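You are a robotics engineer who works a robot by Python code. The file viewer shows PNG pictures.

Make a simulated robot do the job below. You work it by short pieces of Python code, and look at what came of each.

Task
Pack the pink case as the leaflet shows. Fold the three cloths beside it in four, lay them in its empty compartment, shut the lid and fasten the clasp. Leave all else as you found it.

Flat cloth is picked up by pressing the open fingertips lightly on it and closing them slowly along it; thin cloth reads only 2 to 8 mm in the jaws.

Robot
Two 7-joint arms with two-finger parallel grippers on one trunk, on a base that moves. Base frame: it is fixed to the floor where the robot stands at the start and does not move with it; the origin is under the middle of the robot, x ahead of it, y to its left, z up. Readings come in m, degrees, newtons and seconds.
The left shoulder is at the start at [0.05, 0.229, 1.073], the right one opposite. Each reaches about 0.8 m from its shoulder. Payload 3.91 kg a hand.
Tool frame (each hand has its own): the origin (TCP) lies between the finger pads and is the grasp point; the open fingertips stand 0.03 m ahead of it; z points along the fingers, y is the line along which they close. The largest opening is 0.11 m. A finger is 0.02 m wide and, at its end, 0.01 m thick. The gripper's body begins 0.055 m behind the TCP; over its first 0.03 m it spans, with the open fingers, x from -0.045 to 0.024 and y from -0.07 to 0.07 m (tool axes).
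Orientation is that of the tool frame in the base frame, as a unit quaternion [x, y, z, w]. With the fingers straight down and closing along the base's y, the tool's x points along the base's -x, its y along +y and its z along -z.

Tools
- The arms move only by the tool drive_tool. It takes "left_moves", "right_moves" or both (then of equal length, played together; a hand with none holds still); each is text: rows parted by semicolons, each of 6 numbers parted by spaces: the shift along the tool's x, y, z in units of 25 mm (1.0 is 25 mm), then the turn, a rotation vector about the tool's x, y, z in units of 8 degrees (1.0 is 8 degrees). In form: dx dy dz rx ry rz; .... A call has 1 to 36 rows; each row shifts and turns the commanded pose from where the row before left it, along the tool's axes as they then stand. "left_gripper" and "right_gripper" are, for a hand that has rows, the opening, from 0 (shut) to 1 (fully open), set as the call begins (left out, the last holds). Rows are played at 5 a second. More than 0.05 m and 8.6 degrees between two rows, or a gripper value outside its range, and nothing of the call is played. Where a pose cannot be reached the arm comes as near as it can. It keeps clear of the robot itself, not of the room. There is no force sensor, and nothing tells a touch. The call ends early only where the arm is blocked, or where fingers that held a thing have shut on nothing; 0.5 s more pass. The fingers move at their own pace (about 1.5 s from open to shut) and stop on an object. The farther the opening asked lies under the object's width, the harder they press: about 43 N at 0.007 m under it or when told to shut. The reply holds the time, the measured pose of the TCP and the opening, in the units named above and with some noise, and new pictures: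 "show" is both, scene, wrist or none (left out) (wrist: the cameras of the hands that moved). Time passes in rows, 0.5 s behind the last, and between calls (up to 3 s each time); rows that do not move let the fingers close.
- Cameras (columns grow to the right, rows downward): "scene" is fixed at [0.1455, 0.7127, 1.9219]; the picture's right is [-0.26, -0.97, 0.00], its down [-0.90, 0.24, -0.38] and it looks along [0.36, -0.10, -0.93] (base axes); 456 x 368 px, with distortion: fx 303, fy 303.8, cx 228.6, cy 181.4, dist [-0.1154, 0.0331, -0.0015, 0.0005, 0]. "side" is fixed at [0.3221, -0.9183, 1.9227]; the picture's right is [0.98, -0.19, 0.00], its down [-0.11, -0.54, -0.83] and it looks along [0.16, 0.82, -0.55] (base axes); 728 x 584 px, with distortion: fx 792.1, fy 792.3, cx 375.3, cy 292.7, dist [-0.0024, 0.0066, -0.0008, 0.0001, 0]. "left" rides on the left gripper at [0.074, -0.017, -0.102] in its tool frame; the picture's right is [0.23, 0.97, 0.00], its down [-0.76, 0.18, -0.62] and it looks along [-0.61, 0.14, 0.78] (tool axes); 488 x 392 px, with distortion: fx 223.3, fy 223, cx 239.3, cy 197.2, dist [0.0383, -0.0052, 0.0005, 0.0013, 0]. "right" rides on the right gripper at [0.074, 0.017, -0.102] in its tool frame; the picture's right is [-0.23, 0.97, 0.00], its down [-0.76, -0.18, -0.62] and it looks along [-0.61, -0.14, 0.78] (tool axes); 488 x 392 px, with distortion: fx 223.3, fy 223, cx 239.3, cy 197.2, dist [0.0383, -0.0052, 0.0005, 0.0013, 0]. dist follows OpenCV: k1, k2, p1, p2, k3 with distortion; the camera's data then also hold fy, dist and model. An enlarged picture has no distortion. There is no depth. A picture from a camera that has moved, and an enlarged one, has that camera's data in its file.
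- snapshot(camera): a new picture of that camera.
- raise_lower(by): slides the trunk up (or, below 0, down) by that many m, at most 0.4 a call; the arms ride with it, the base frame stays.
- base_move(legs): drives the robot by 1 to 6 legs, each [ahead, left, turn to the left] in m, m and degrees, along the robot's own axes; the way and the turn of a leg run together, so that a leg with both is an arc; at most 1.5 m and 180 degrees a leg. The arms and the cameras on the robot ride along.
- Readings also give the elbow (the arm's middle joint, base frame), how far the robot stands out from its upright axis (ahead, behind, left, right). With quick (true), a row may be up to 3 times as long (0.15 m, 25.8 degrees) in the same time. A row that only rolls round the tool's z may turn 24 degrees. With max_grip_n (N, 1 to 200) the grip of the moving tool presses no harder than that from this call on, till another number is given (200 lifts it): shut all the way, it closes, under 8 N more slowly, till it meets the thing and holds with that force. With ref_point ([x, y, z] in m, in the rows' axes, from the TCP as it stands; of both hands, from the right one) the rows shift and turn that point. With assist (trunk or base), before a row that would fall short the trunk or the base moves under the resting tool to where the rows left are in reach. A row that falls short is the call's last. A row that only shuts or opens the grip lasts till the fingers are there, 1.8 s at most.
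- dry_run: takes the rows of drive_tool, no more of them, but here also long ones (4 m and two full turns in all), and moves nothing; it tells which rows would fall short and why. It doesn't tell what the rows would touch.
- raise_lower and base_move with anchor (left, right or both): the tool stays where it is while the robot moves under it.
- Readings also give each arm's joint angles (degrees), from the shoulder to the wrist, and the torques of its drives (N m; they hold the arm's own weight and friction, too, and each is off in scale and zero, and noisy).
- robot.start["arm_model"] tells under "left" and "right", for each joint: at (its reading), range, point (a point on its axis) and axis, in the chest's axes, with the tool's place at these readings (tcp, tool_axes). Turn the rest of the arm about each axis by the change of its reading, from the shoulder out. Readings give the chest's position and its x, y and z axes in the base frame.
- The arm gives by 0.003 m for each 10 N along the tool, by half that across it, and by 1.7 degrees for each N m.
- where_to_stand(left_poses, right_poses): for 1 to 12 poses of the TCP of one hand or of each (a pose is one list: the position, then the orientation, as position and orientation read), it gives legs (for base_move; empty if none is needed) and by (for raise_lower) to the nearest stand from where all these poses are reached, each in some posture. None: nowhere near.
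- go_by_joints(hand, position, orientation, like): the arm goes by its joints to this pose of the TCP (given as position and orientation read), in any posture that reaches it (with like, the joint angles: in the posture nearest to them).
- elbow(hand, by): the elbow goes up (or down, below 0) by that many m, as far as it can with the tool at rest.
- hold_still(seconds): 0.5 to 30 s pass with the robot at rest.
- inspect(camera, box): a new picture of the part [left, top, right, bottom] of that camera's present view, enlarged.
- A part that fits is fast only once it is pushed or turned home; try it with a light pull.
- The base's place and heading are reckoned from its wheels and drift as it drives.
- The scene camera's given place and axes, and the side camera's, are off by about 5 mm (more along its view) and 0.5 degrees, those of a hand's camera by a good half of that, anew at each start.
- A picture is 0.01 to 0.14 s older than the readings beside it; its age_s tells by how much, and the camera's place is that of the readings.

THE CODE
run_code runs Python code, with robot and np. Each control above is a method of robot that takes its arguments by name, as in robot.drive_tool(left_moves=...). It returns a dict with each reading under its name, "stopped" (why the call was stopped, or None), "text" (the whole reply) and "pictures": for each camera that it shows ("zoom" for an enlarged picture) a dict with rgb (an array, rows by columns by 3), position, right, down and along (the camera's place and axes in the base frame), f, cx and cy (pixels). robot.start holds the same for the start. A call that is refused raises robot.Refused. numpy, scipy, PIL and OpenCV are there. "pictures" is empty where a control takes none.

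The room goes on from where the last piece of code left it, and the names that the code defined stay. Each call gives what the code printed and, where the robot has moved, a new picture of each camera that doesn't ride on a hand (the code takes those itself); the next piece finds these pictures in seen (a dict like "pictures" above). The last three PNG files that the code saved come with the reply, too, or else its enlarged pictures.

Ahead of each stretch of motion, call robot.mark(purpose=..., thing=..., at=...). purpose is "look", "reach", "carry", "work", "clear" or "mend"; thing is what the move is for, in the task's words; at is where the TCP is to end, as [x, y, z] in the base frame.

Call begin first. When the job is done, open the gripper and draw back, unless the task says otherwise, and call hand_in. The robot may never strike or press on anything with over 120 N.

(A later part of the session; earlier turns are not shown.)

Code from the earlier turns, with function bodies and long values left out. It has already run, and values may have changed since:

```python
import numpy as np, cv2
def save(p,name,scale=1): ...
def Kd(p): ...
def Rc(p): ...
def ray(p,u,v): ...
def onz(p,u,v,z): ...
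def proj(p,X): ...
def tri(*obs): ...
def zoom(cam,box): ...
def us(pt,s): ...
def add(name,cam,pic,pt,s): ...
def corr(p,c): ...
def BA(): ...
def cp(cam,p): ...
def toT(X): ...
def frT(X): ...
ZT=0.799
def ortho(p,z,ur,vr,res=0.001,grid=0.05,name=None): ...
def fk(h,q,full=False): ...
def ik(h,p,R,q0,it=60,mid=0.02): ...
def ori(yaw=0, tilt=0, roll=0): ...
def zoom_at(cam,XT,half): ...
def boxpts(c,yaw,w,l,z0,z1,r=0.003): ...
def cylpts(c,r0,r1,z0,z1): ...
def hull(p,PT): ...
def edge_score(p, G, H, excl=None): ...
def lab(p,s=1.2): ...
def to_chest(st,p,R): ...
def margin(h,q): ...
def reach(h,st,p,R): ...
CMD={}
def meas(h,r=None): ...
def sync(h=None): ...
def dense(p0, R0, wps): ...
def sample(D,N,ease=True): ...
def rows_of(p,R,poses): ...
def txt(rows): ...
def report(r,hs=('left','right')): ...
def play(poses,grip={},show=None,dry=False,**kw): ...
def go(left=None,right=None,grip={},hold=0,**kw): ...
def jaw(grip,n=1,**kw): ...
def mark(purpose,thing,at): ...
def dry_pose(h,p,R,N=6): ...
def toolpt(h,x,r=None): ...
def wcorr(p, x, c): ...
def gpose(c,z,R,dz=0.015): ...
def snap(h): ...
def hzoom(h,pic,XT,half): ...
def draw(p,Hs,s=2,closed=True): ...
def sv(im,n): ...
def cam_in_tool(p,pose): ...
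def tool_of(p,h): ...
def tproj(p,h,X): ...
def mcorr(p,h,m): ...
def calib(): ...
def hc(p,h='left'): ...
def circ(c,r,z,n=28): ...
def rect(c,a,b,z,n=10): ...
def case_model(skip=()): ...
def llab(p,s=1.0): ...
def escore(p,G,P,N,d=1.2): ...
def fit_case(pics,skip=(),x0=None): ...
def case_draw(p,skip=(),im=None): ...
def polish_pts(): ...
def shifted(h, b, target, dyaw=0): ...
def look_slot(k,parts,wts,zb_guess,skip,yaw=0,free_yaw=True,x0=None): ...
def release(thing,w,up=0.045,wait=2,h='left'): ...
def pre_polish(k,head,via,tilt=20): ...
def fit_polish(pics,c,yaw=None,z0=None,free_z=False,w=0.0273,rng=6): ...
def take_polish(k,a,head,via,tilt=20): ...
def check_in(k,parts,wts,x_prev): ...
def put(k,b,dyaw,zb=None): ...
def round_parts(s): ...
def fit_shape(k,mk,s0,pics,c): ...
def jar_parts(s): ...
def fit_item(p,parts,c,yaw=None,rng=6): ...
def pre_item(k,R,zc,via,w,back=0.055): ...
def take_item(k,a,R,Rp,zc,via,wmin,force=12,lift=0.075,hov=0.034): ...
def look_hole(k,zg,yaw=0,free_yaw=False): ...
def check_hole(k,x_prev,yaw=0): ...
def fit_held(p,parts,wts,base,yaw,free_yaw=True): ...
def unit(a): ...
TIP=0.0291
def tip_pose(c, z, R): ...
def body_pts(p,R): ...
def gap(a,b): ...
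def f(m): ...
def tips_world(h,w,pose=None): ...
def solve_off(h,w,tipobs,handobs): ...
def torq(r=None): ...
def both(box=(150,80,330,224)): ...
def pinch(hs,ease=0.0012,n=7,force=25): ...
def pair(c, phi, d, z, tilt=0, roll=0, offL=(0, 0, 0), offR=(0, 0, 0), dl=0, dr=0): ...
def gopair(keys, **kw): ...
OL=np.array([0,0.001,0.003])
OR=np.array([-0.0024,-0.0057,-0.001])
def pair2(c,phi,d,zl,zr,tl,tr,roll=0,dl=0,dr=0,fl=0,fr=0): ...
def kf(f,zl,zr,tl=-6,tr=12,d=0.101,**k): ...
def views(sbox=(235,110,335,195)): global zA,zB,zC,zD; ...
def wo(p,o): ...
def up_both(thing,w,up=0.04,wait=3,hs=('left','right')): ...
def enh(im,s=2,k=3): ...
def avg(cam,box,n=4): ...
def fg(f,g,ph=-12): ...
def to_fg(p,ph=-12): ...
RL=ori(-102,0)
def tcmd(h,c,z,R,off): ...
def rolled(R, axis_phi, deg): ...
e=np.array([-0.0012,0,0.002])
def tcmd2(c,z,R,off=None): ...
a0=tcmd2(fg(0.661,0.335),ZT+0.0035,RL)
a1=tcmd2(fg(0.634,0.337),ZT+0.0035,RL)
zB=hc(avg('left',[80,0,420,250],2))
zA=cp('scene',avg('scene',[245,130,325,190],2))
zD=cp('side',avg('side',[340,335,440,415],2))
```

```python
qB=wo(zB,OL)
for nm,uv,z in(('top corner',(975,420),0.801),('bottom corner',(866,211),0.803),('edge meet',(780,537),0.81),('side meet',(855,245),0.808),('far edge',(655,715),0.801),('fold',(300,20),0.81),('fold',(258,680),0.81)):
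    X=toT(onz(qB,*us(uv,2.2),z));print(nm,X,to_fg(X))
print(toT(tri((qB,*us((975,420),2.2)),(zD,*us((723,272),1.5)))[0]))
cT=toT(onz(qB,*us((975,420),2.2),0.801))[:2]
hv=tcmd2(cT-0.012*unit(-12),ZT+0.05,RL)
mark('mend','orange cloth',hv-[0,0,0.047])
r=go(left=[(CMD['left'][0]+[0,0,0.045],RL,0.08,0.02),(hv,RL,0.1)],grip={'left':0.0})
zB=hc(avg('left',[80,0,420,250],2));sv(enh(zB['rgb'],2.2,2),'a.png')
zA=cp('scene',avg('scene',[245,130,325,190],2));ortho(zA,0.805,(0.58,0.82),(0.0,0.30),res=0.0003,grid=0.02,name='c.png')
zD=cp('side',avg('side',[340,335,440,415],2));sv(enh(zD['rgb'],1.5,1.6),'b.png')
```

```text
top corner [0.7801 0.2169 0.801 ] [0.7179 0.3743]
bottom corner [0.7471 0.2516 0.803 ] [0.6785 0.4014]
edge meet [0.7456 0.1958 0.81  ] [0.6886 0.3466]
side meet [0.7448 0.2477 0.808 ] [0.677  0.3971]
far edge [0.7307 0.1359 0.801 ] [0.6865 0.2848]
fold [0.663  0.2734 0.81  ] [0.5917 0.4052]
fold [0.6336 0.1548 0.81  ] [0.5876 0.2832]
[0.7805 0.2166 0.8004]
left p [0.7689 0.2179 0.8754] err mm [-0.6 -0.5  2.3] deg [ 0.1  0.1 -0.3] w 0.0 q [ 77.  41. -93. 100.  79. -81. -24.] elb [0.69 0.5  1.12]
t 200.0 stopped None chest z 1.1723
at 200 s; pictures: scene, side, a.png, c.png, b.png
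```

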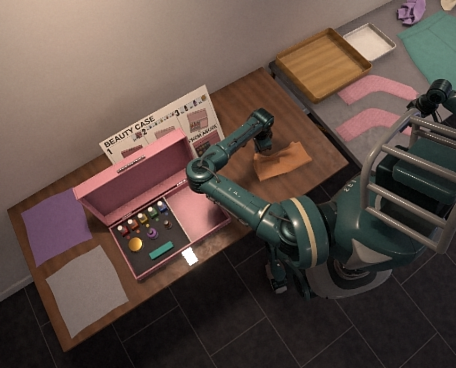

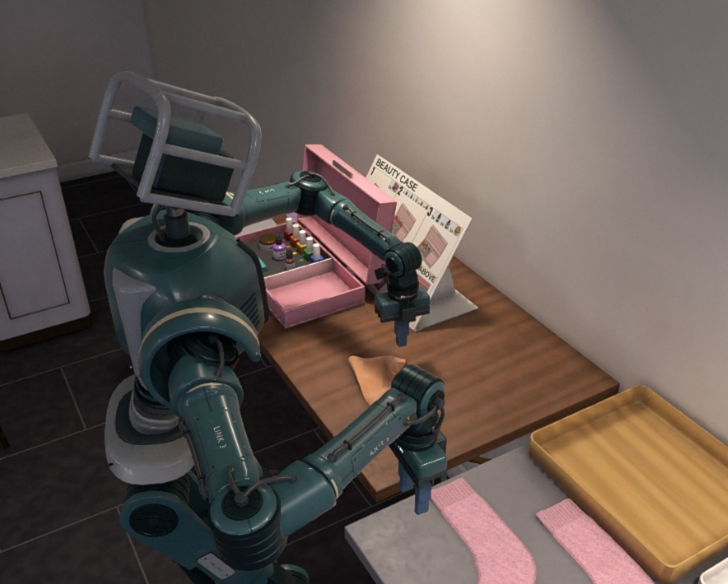

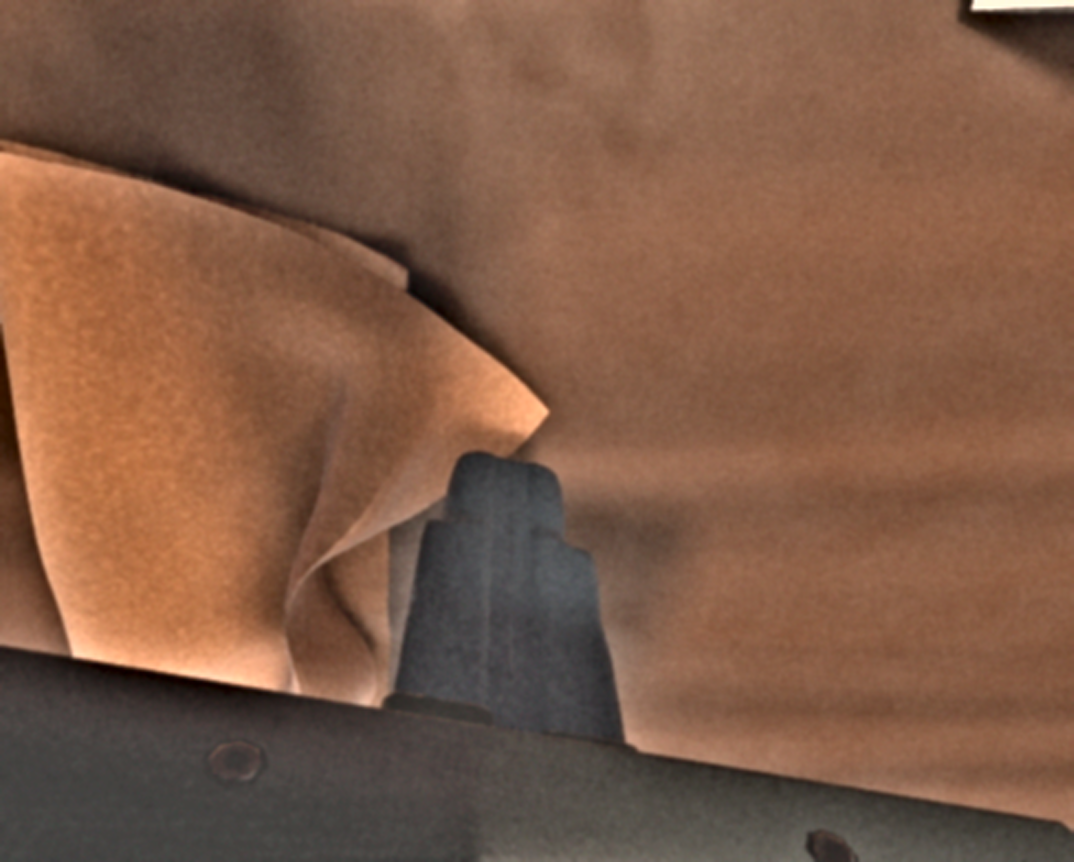

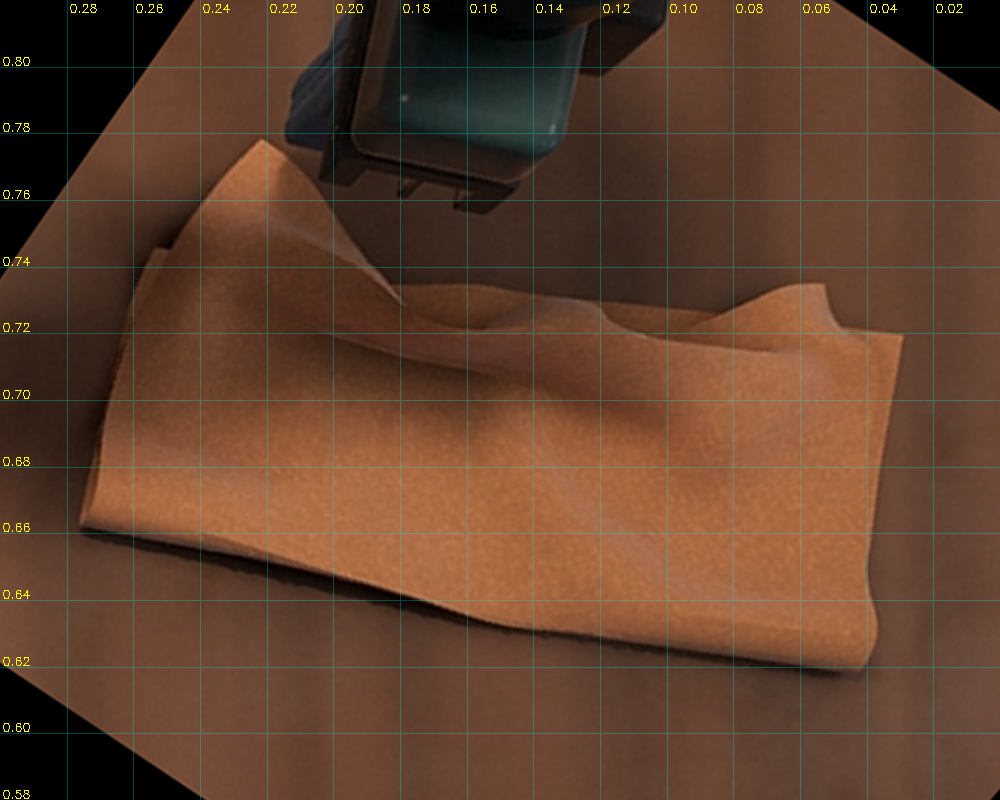

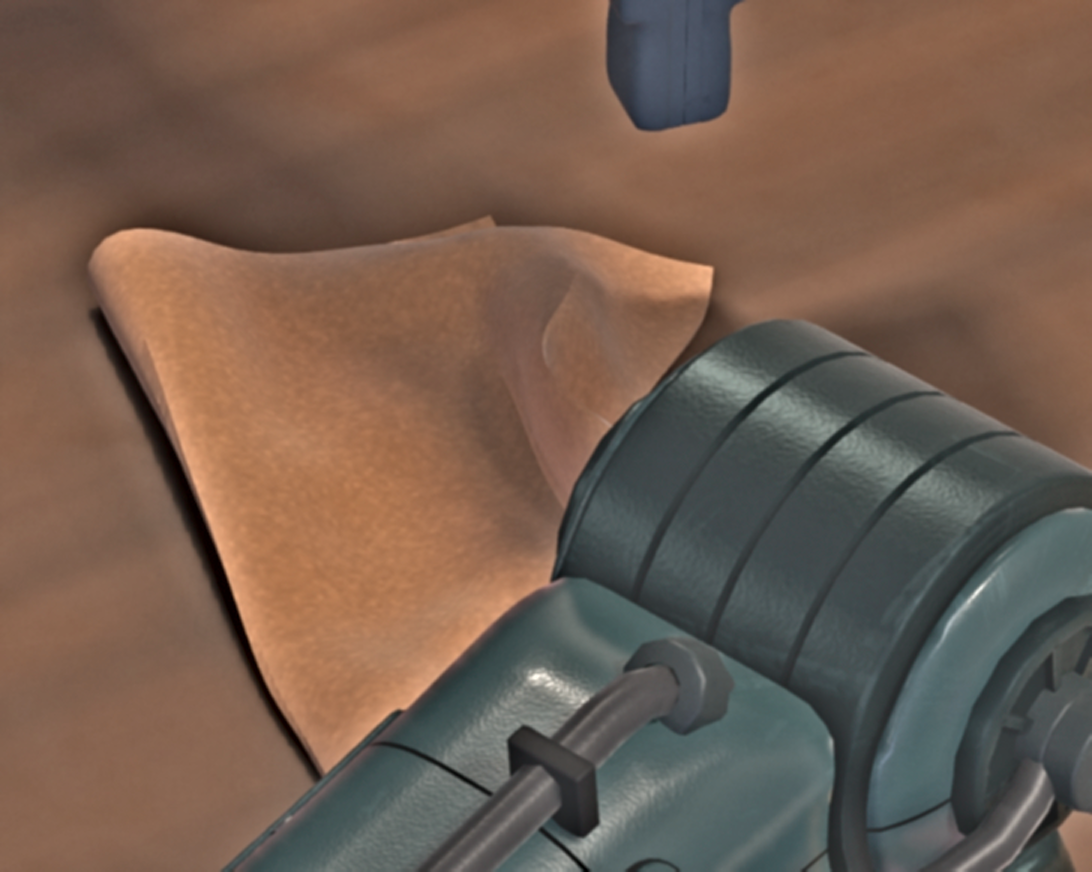

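```python
cL=np.array([0.779,0.2205]);cR=np.array([0.735,0.053])
RL=ori(-92,0);RR=ori(68,0)
hl=tcmd2(cL+0.0135*unit(181),ZT+0.04,RL);hr=tip_pose(cR+0.016*unit(156),ZT+0.05,RR)-OR
print(gap((hl,RL),(hr,RR)))
mark('mend','orange cloth',hl-[0,0,0.037])
r=go(left=[(hl,RL,0.05)],right=[([0.65,-0.05,0.94],ori(45,0),0.2,0.08),(hr,RR,0.15)],grip={'left':0.033,'right':0.035})
zB=hc(avg('left',[130,60,350,230],2));zC=hc(avg('right',[130,60,350,230],2),'right')
sv(enh(zB['rgb'],2,2),'a.png');sv(enh(zC['rgb'],2,2),'b.png')
zD=cp('side',avg('side',[350,345,450,435],2));sv(enh(zD['rgb'],1.5,1.6),'c.png')
```

```text
0.048145369961513994
left p [0.7666 0.2188 0.8648] err mm [-0.1 -0.5  1.7] deg [-0.1  0.1 -0.4] w 0.0329 q [ 76.  41. -92. 100.  77. -80. -14.] elb [0.69 0.5  1.11]
right p [0.7231 0.0653 0.8788] err mm [ 0.4  0.1 -0.3] deg [-0.2  0.4  0.2] w 0.0345 q [ 69.   9. -80.  80.  69. -92. -18.] elb [ 0.52 -0.15  1.06]
t 203.2 stopped None chest z 1.1722
at 203 s; pictures: scene, side, a.png, b.png, c.png
```

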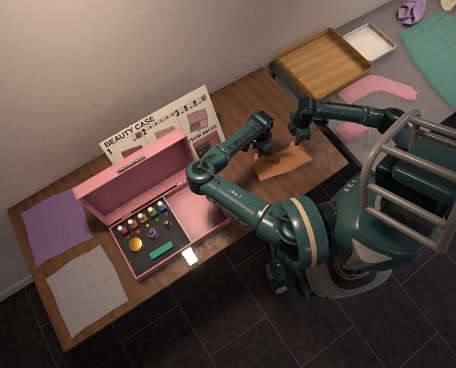

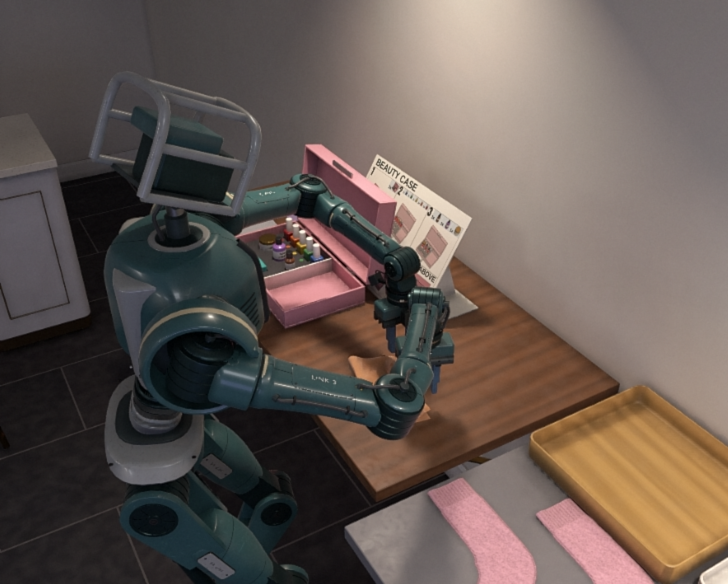

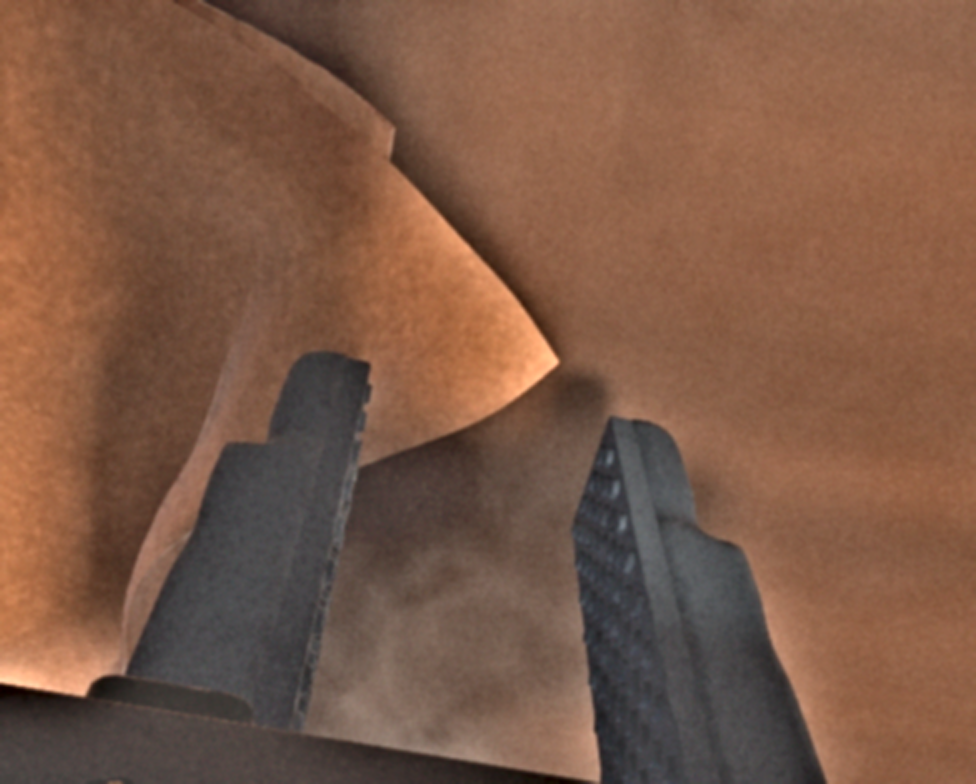

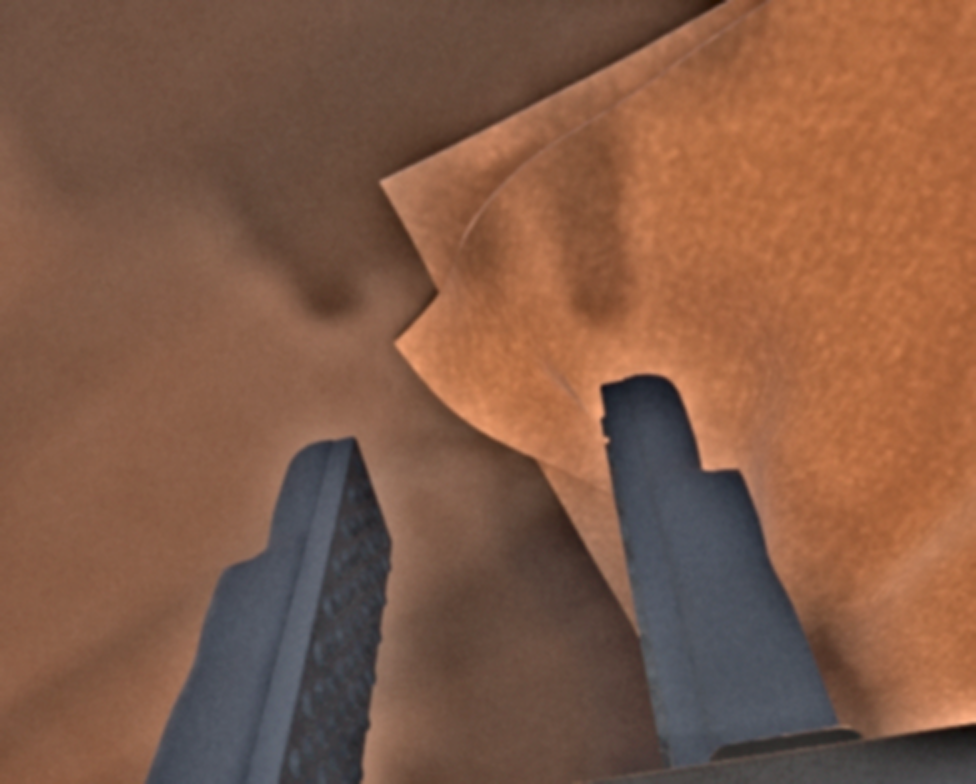

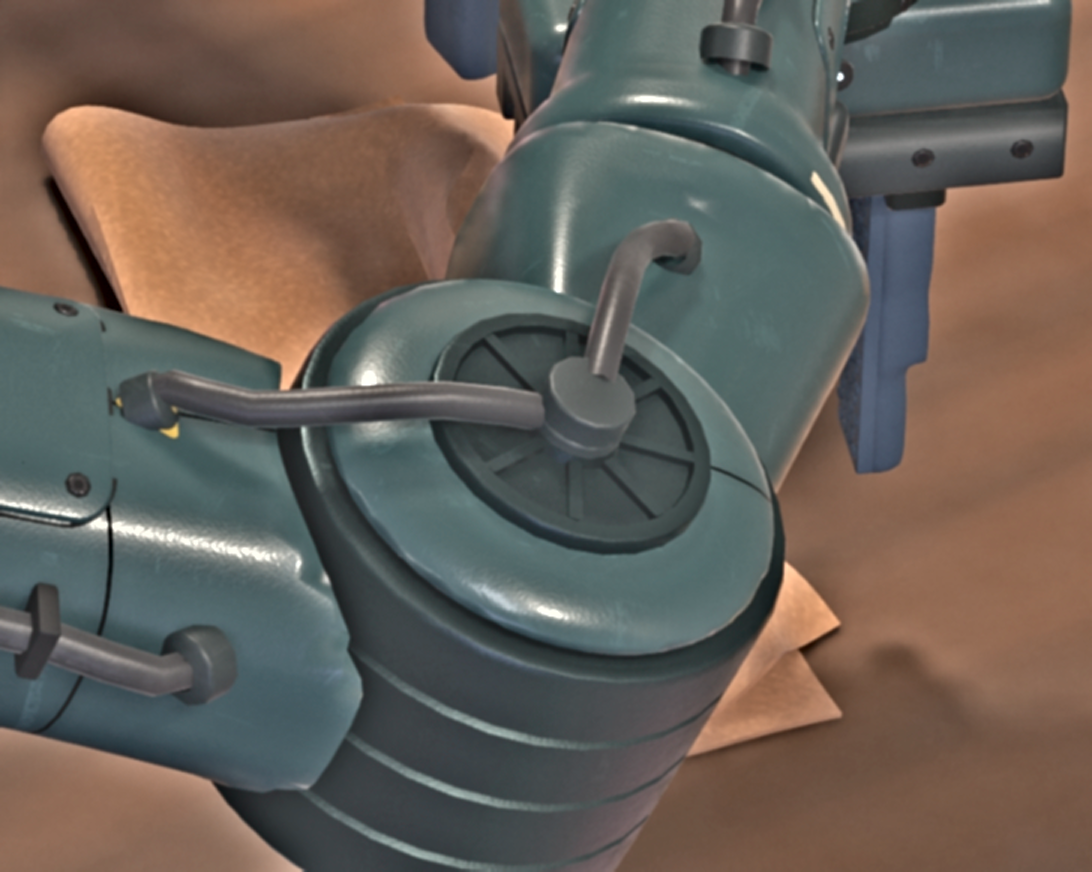

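```python
X,e_=tri((wo(zC,OR),*us((394,344),2)),(zD,*us((840,627),1.5)));print('R top',toT(X),e_)
X,e_=tri((wo(zC,OR),*us((380,181),2)),(zD,*us((842,716),1.5)));print('R bottom',toT(X),e_)
cR=toT(onz(zC,*us((394,344),2),0.8005-OR[2]))[:2];cL=toT(onz(zB,*us((559,361),2),0.8005-0.004))[:2];print(cL,cR)
eL=meas('left')[0]-CMD['left'][0];eR=meas('right')[0]-CMD['right'][0]
RR=rolled(ori(68,0),158,5)
tl=np.r_[cL+0.0125*unit(179),0.8262]-eL
tr=np.r_[cR+0.0145*unit(158),ZT+0.0045-OR[2]]-TIP*RR[:,2]-eR
r=go(left=[(tl+[0,0,0.012],RL,0.07),(tl,RL,0.03)],right=[(tr+[0,0,0.014],RR,0.07),(tr,RR,0.03)])
def bothE(n='a.png',box=(130,60,350,230),k=2):
    global zB,zC
    zB=hc(avg('left',box,2));zC=hc(avg('right',box,2),'right');sv(np.hstack([enh(z['rgb'],1.6,k) for z in(zB,zC)]),n)
bothE()
```

```text
R top [0.7363 0.0522 0.7975] [0.0007, 0.0007]
R bottom [0.72   0.0273 0.7989] [0.0009, 0.0009]
[0.7802 0.2181] [0.7371 0.0574]
left p [0.7669 0.2178 0.8277] err mm [-0.9 -0.9  3.2] deg [-0.1  0.2  0. ] w 0.0331 q [ 73.  40. -95.  96.  75. -76. -14.] elb [0.69 0.5  1.1 ]
right p [0.7254 0.0622 0.8335] err mm [-0.3  0.4 -0.3] deg [-0.1 -0.2  0.2] w 0.0345 q [ 65.   7. -81.  72.  69. -89. -24.] elb [ 0.51 -0.14  1.04]
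t 204.8 stopped None chest z 1.1727
at 205 s; pictures: scene, side, a.png
```

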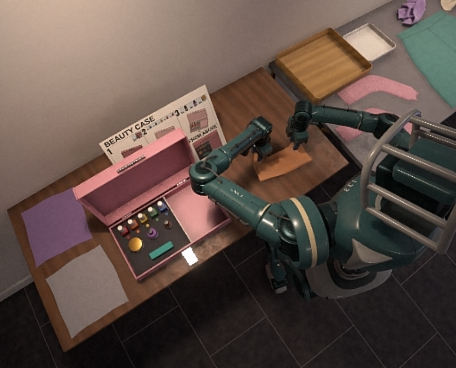

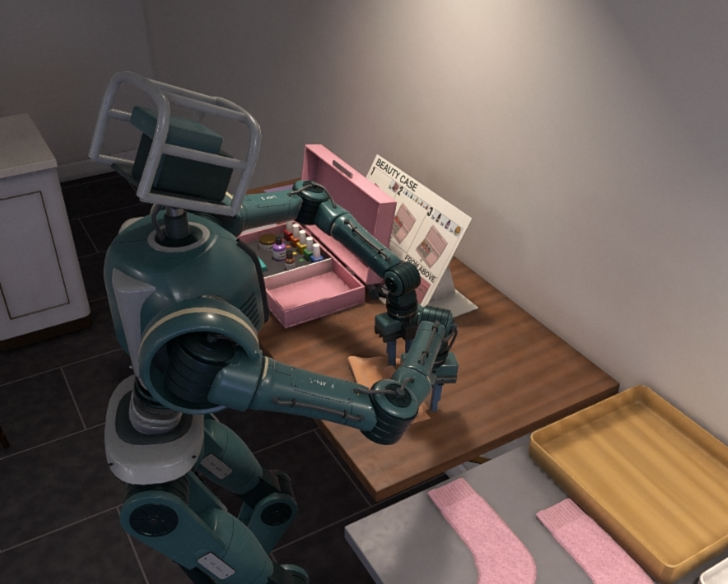

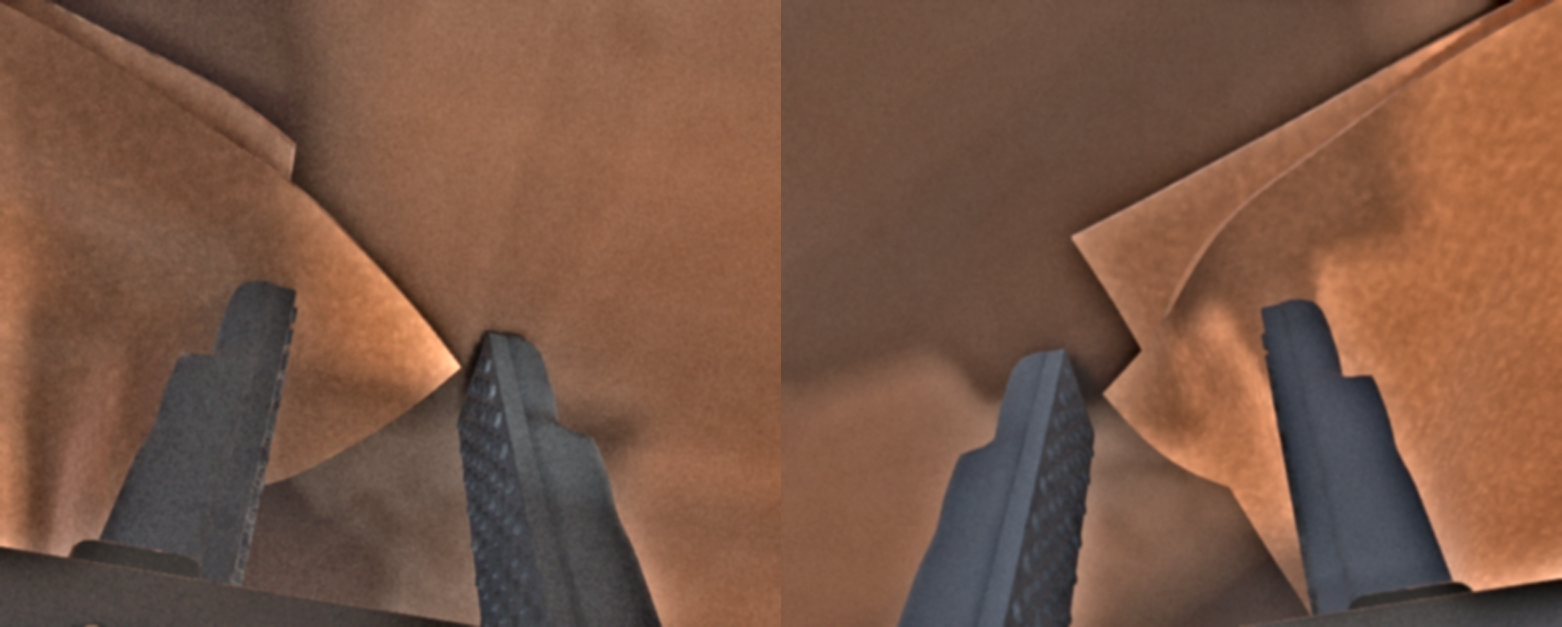

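```python
mark('mend','orange cloth',CMD['left'][0])
r=play({'left':[(CMD['left'][0]+[0,0,-0.0005],RL)],'right':[(CMD['right'][0]+[0,0,-0.0025],RR)]})
r=jaw({'left':0,'right':0},max_grip_n=15)
bothE()
```

```text
left p [0.7669 0.2178 0.8277] err mm [-0.9 -0.9  3.7] deg [-0.1  0.3  0. ] w 0.0329 q [ 73.  40. -95.  96.  75. -76. -14.] elb [0.69 0.5  1.1 ]
right p [0.7253 0.0622 0.8333] err mm [-0.4  0.5  2. ] deg [-0.1 -0.3  0.2] w 0.0345 q [ 65.   7. -81.  72.  69. -89. -24.] elb [ 0.51 -0.14  1.04]
t 205.2 stopped None chest z 1.1727
left p [0.7667 0.2178 0.8278] err mm [-1.2 -1.   3.8] deg [-0.1  0.1  0. ] w 0.0 q [ 73.  40. -95.  96.  75. -76. -14.] elb [0.69 0.5  1.1 ]
right p [0.7255 0.0624 0.8337] err mm [-0.1  0.6  2.4] deg [ 0.3  0.  -0.2] w 0.0028 q [ 65.   7. -81.  72.  70. -89. -24.] elb [ 0.51 -0.14  1.04]
t 208.1 stopped None chest z 1.1726
at 208 s; pictures: scene, side, a.png
```

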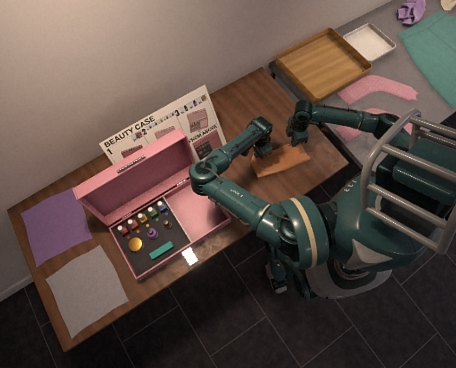

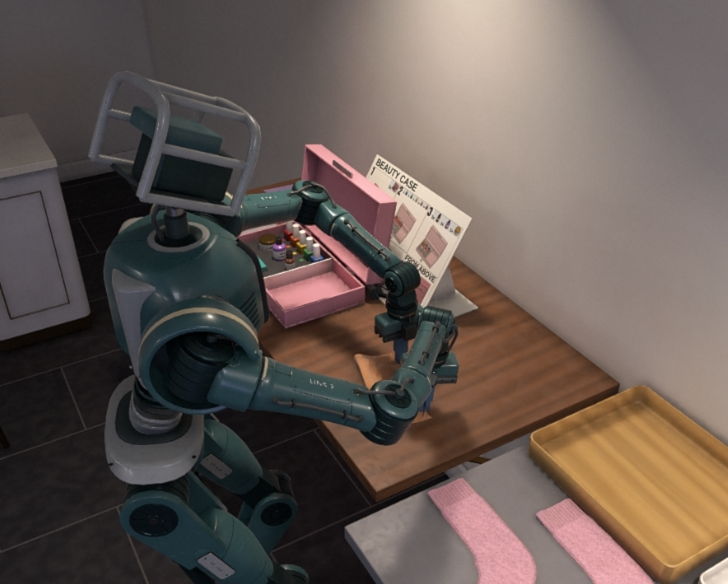

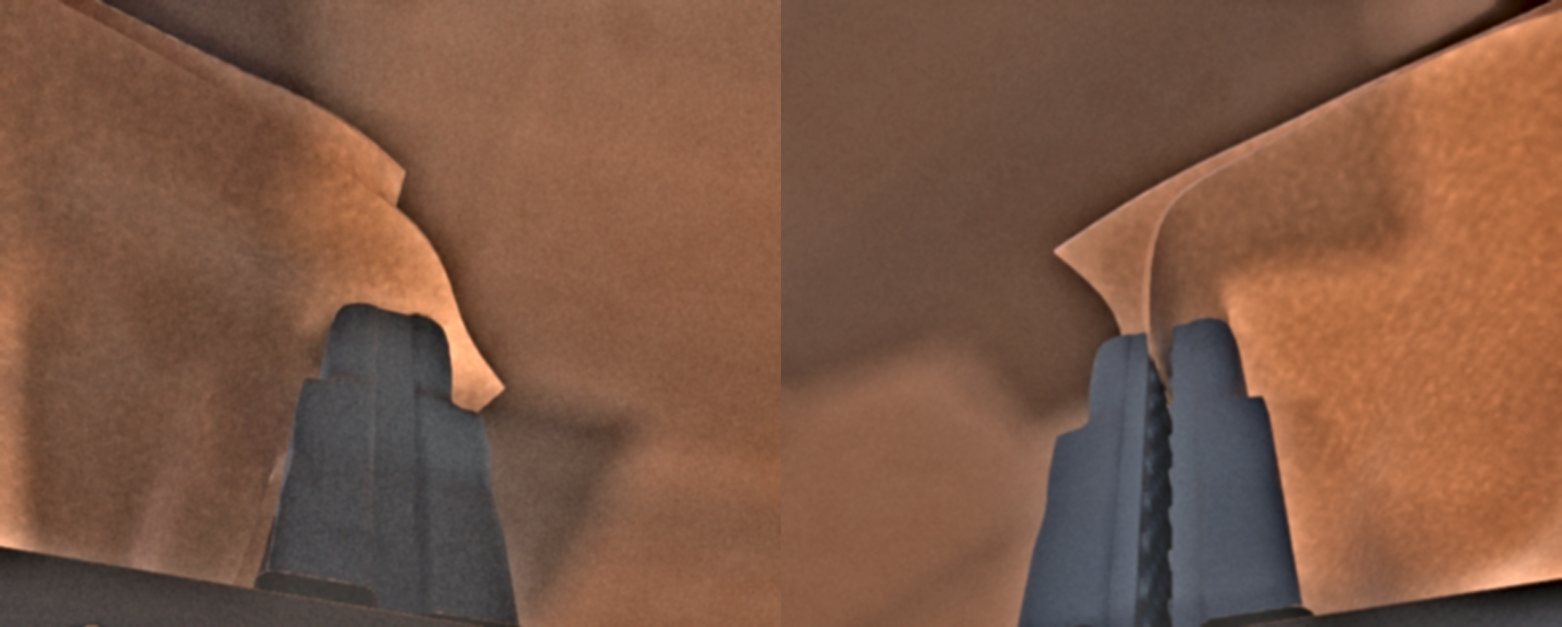

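```python
print(meas('left')); print(meas('right'))
print(CMD)
```

```text
(array([0.7667, 0.2178, 0.8278]), array([[ 0.0345,  0.9994, -0.0016],
       [ 0.9994, -0.0345, -0.0011],
       [-0.0012, -0.0016, -1.    ]]))
(array([0.7255, 0.0624, 0.8337]), array([[-0.3771, -0.9226, -0.0809],
       [-0.9261,  0.3753,  0.0378],
       [-0.0045,  0.0892, -0.996 ]]))
{'left': (array([0.7678, 0.2188, 0.824 ]), array([[ 0.0349,  0.9994,  0.    ],
       [ 0.9994, -0.0349,  0.    ],
       [ 0.    ,  0.    , -1.    ]])), 'right': (array([0.7257, 0.0618, 0.8313]), array([[-0.3746, -0.9237, -0.0808],
       [-0.9272,  0.3732,  0.0326],
       [-0.    ,  0.0872, -0.9962]]))}
at 208 s; pictures: none, as the robot has not moved
```

```python
views()
print(OL,OR)
```

```text
[0.    0.001 0.003] [-0.0024 -0.0057 -0.001 ]
at 208 s; pictures: a.png, b.png, c.png
```

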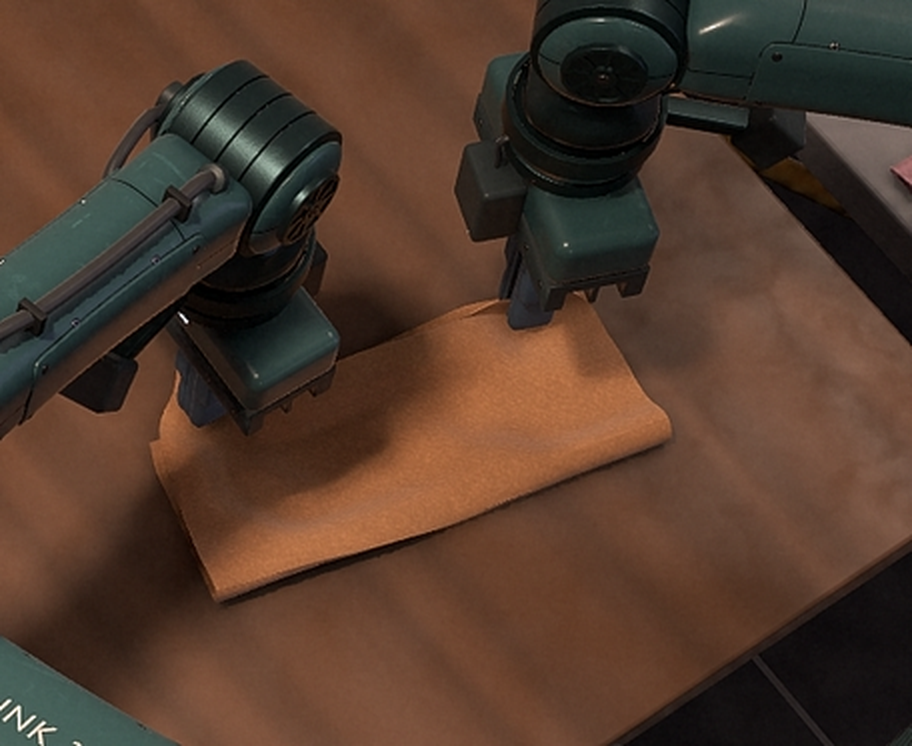

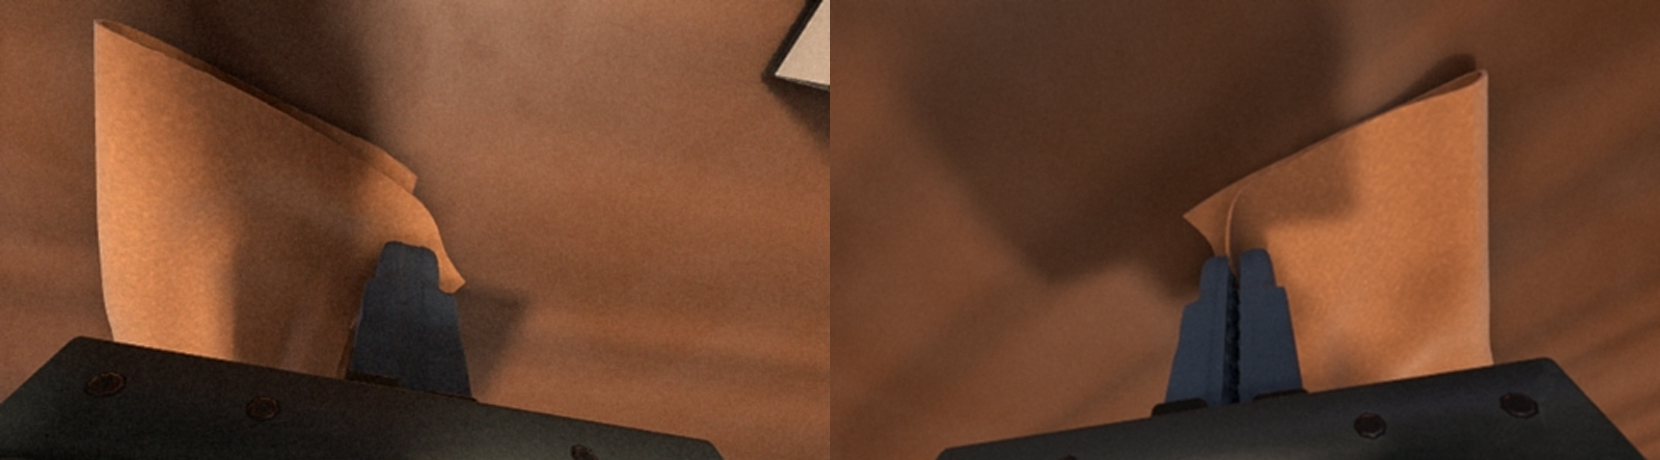

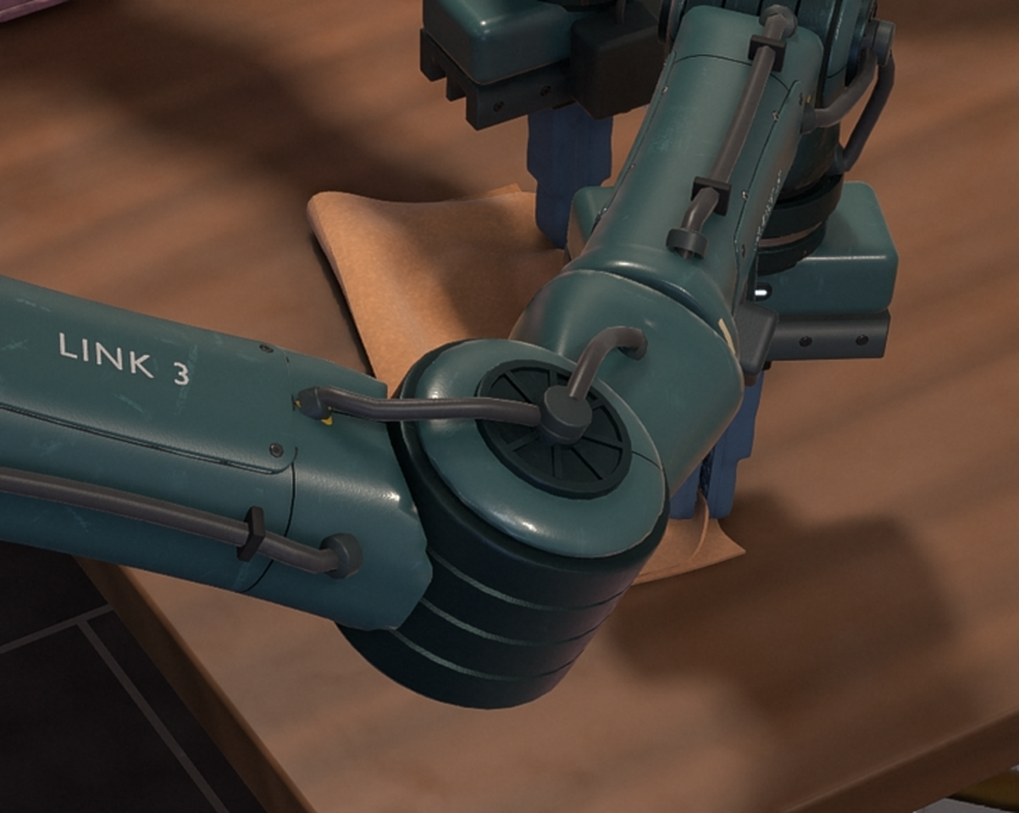

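```python
zA=cp('scene',avg('scene',(245,120,325,185),4))
im=ortho(zA,ZT+0.004,(0.58,0.84),(-0.02,0.32),0.0004,0.02);sv(im,'a.png')
zB=wo(hc(avg('left',[0,0,488,392],3)),OL);zC=wo(hc(avg('right',[0,0,488,392],3),'right'),OR)
i1=ortho(zB,ZT+0.004,(0.62,0.84),(0.12,0.32),0.0003,0.02);i2=ortho(zC,ZT+0.004,(0.58,0.80),(-0.02,0.18),0.0003,0.02)
n=min(i1.shape[0],i2.shape[0]);sv(np.hstack([i1[:n],i2[:n]]),'b.png')
```

```text
at 208 s; pictures: a.png, b.png
```

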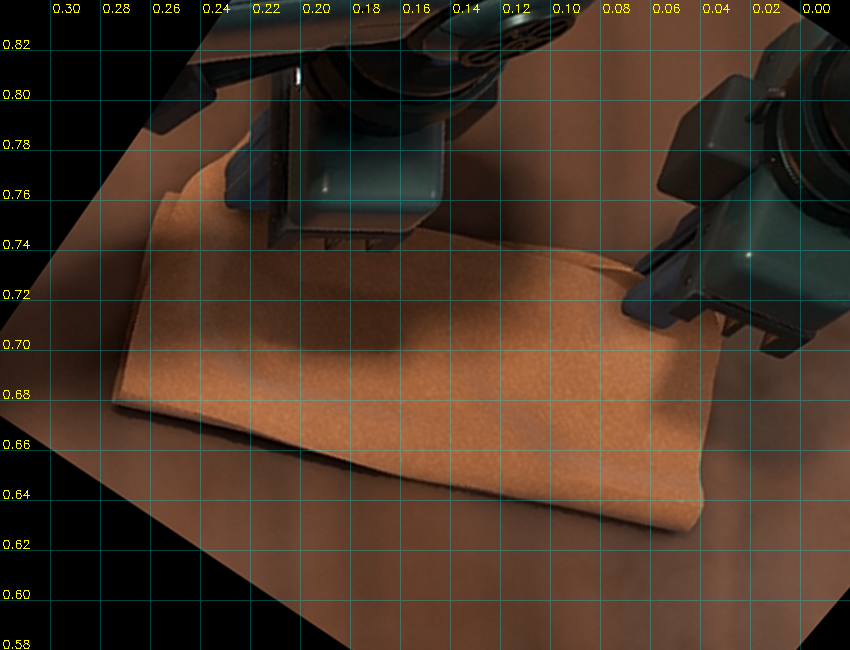

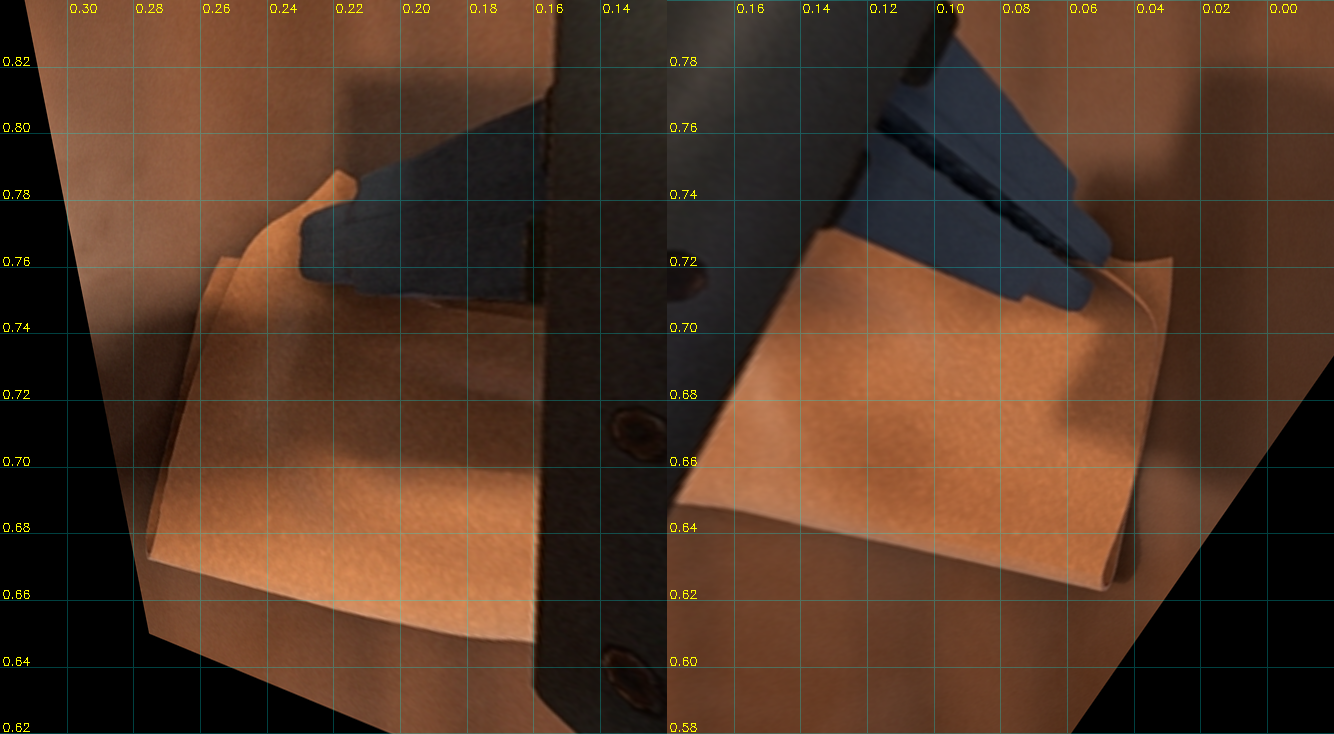

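```python
pl,Rl=CMD['left'];pr,Rr=CMD['right']
tl=pl+[0.026,0.016,0.0];tr=pr+[0.024,-0.022,0.006]
mark('mend','orange cloth',tl)
r=gopair([((tl,Rl),(tr,Rr),0.04,0)])
zA=cp('scene',avg('scene',(245,115,325,180),3))
im=ortho(zA,ZT+0.004,(0.58,0.86),(-0.02,0.32),0.0004,0.02);sv(im,'a.png')
zB=wo(hc(avg('left',[0,0,488,392],3)),OL);zC=wo(hc(avg('right',[0,0,488,392],3),'right'),OR)
i1=ortho(zB,ZT+0.004,(0.64,0.86),(0.12,0.32),0.0003,0.02);i2=ortho(zC,ZT+0.004,(0.58,0.80),(-0.04,0.16),0.0003,0.02)
n=min(i1.shape[0],i2.shape[0]);sv(np.hstack([i1[:n],i2[:n]]),'b.png')
```

```text
left p [0.7921 0.2322 0.8274] err mm [-1.7 -2.5  3.4] deg [-0.4  0.2 -0.1] w 0.0 q [ 73.  41. -94.  92.  77. -75. -20.] elb [0.69 0.5  1.1 ]
right p [0.7501 0.0413 0.8381] err mm [0.5 1.6 0.8] deg [ 0.4  0.1 -0.2] w 0.0025 q [ 67.   6. -80.  64.  70. -89. -30.] elb [ 0.52 -0.14  1.05]
t 209.8 stopped None chest z 1.1726
at 210 s; pictures: scene, side, a.png, b.png
```

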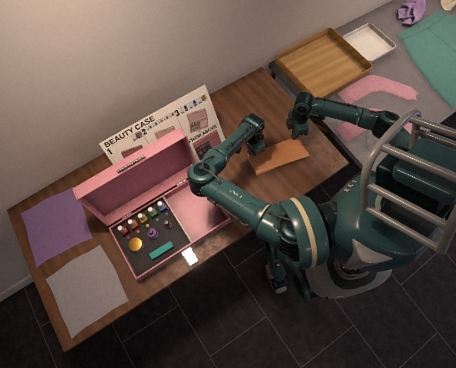

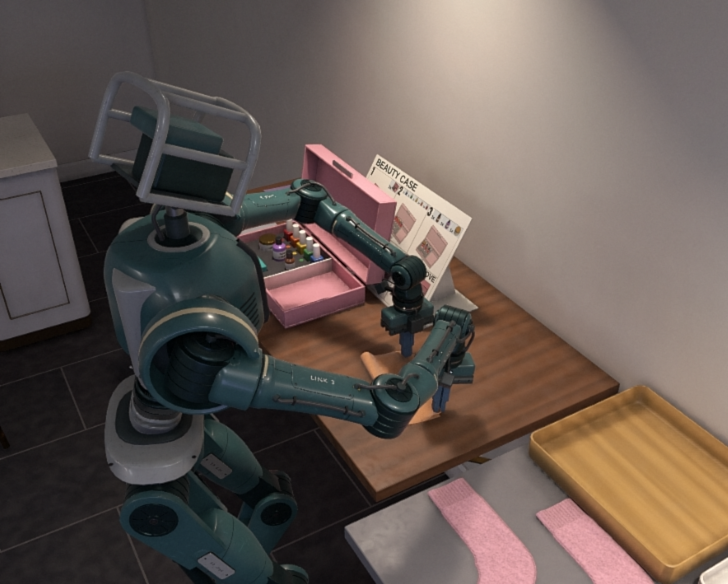

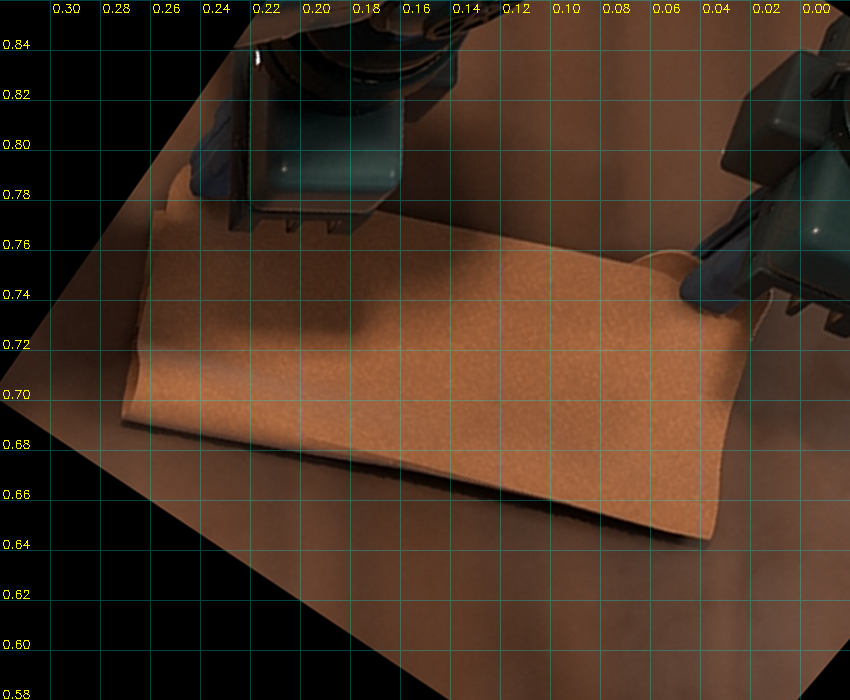

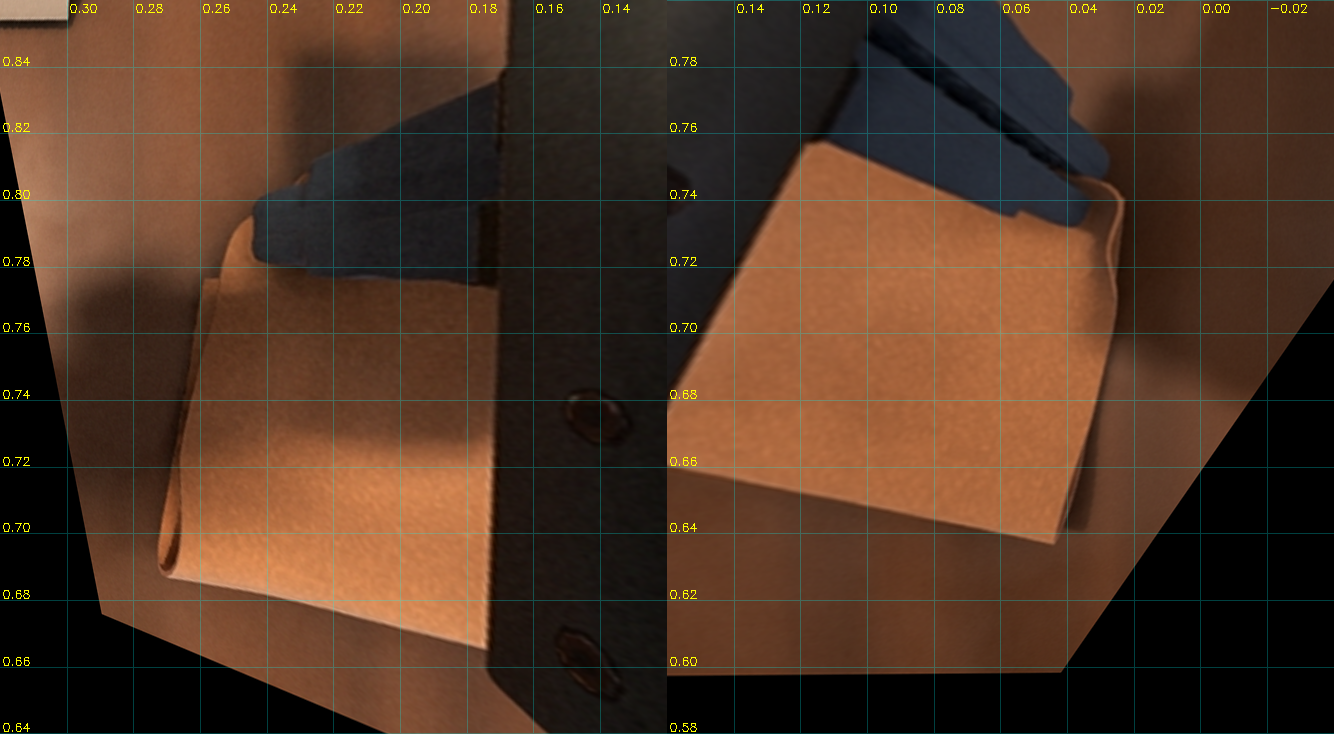

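```python
pr,Rr=CMD['right']
tr=pr+[-0.008,0.012,0.06]
mark('mend','orange cloth',tr)
r=go(right=[(tr,Rr,0.08)])
views((240,105,330,177))
```

```text
right p [0.7414 0.0519 0.8972] err mm [-0.3  0.2 -0.1] deg [ 0.2  0.1 -0.2] w 0.0025 q [ 72.   7. -78.  72.  74. -95. -25.] elb [ 0.53 -0.15  1.08]
t 211.2 stopped None chest z 1.1715
at 211 s; pictures: scene, side, a.png, b.png, c.png
```

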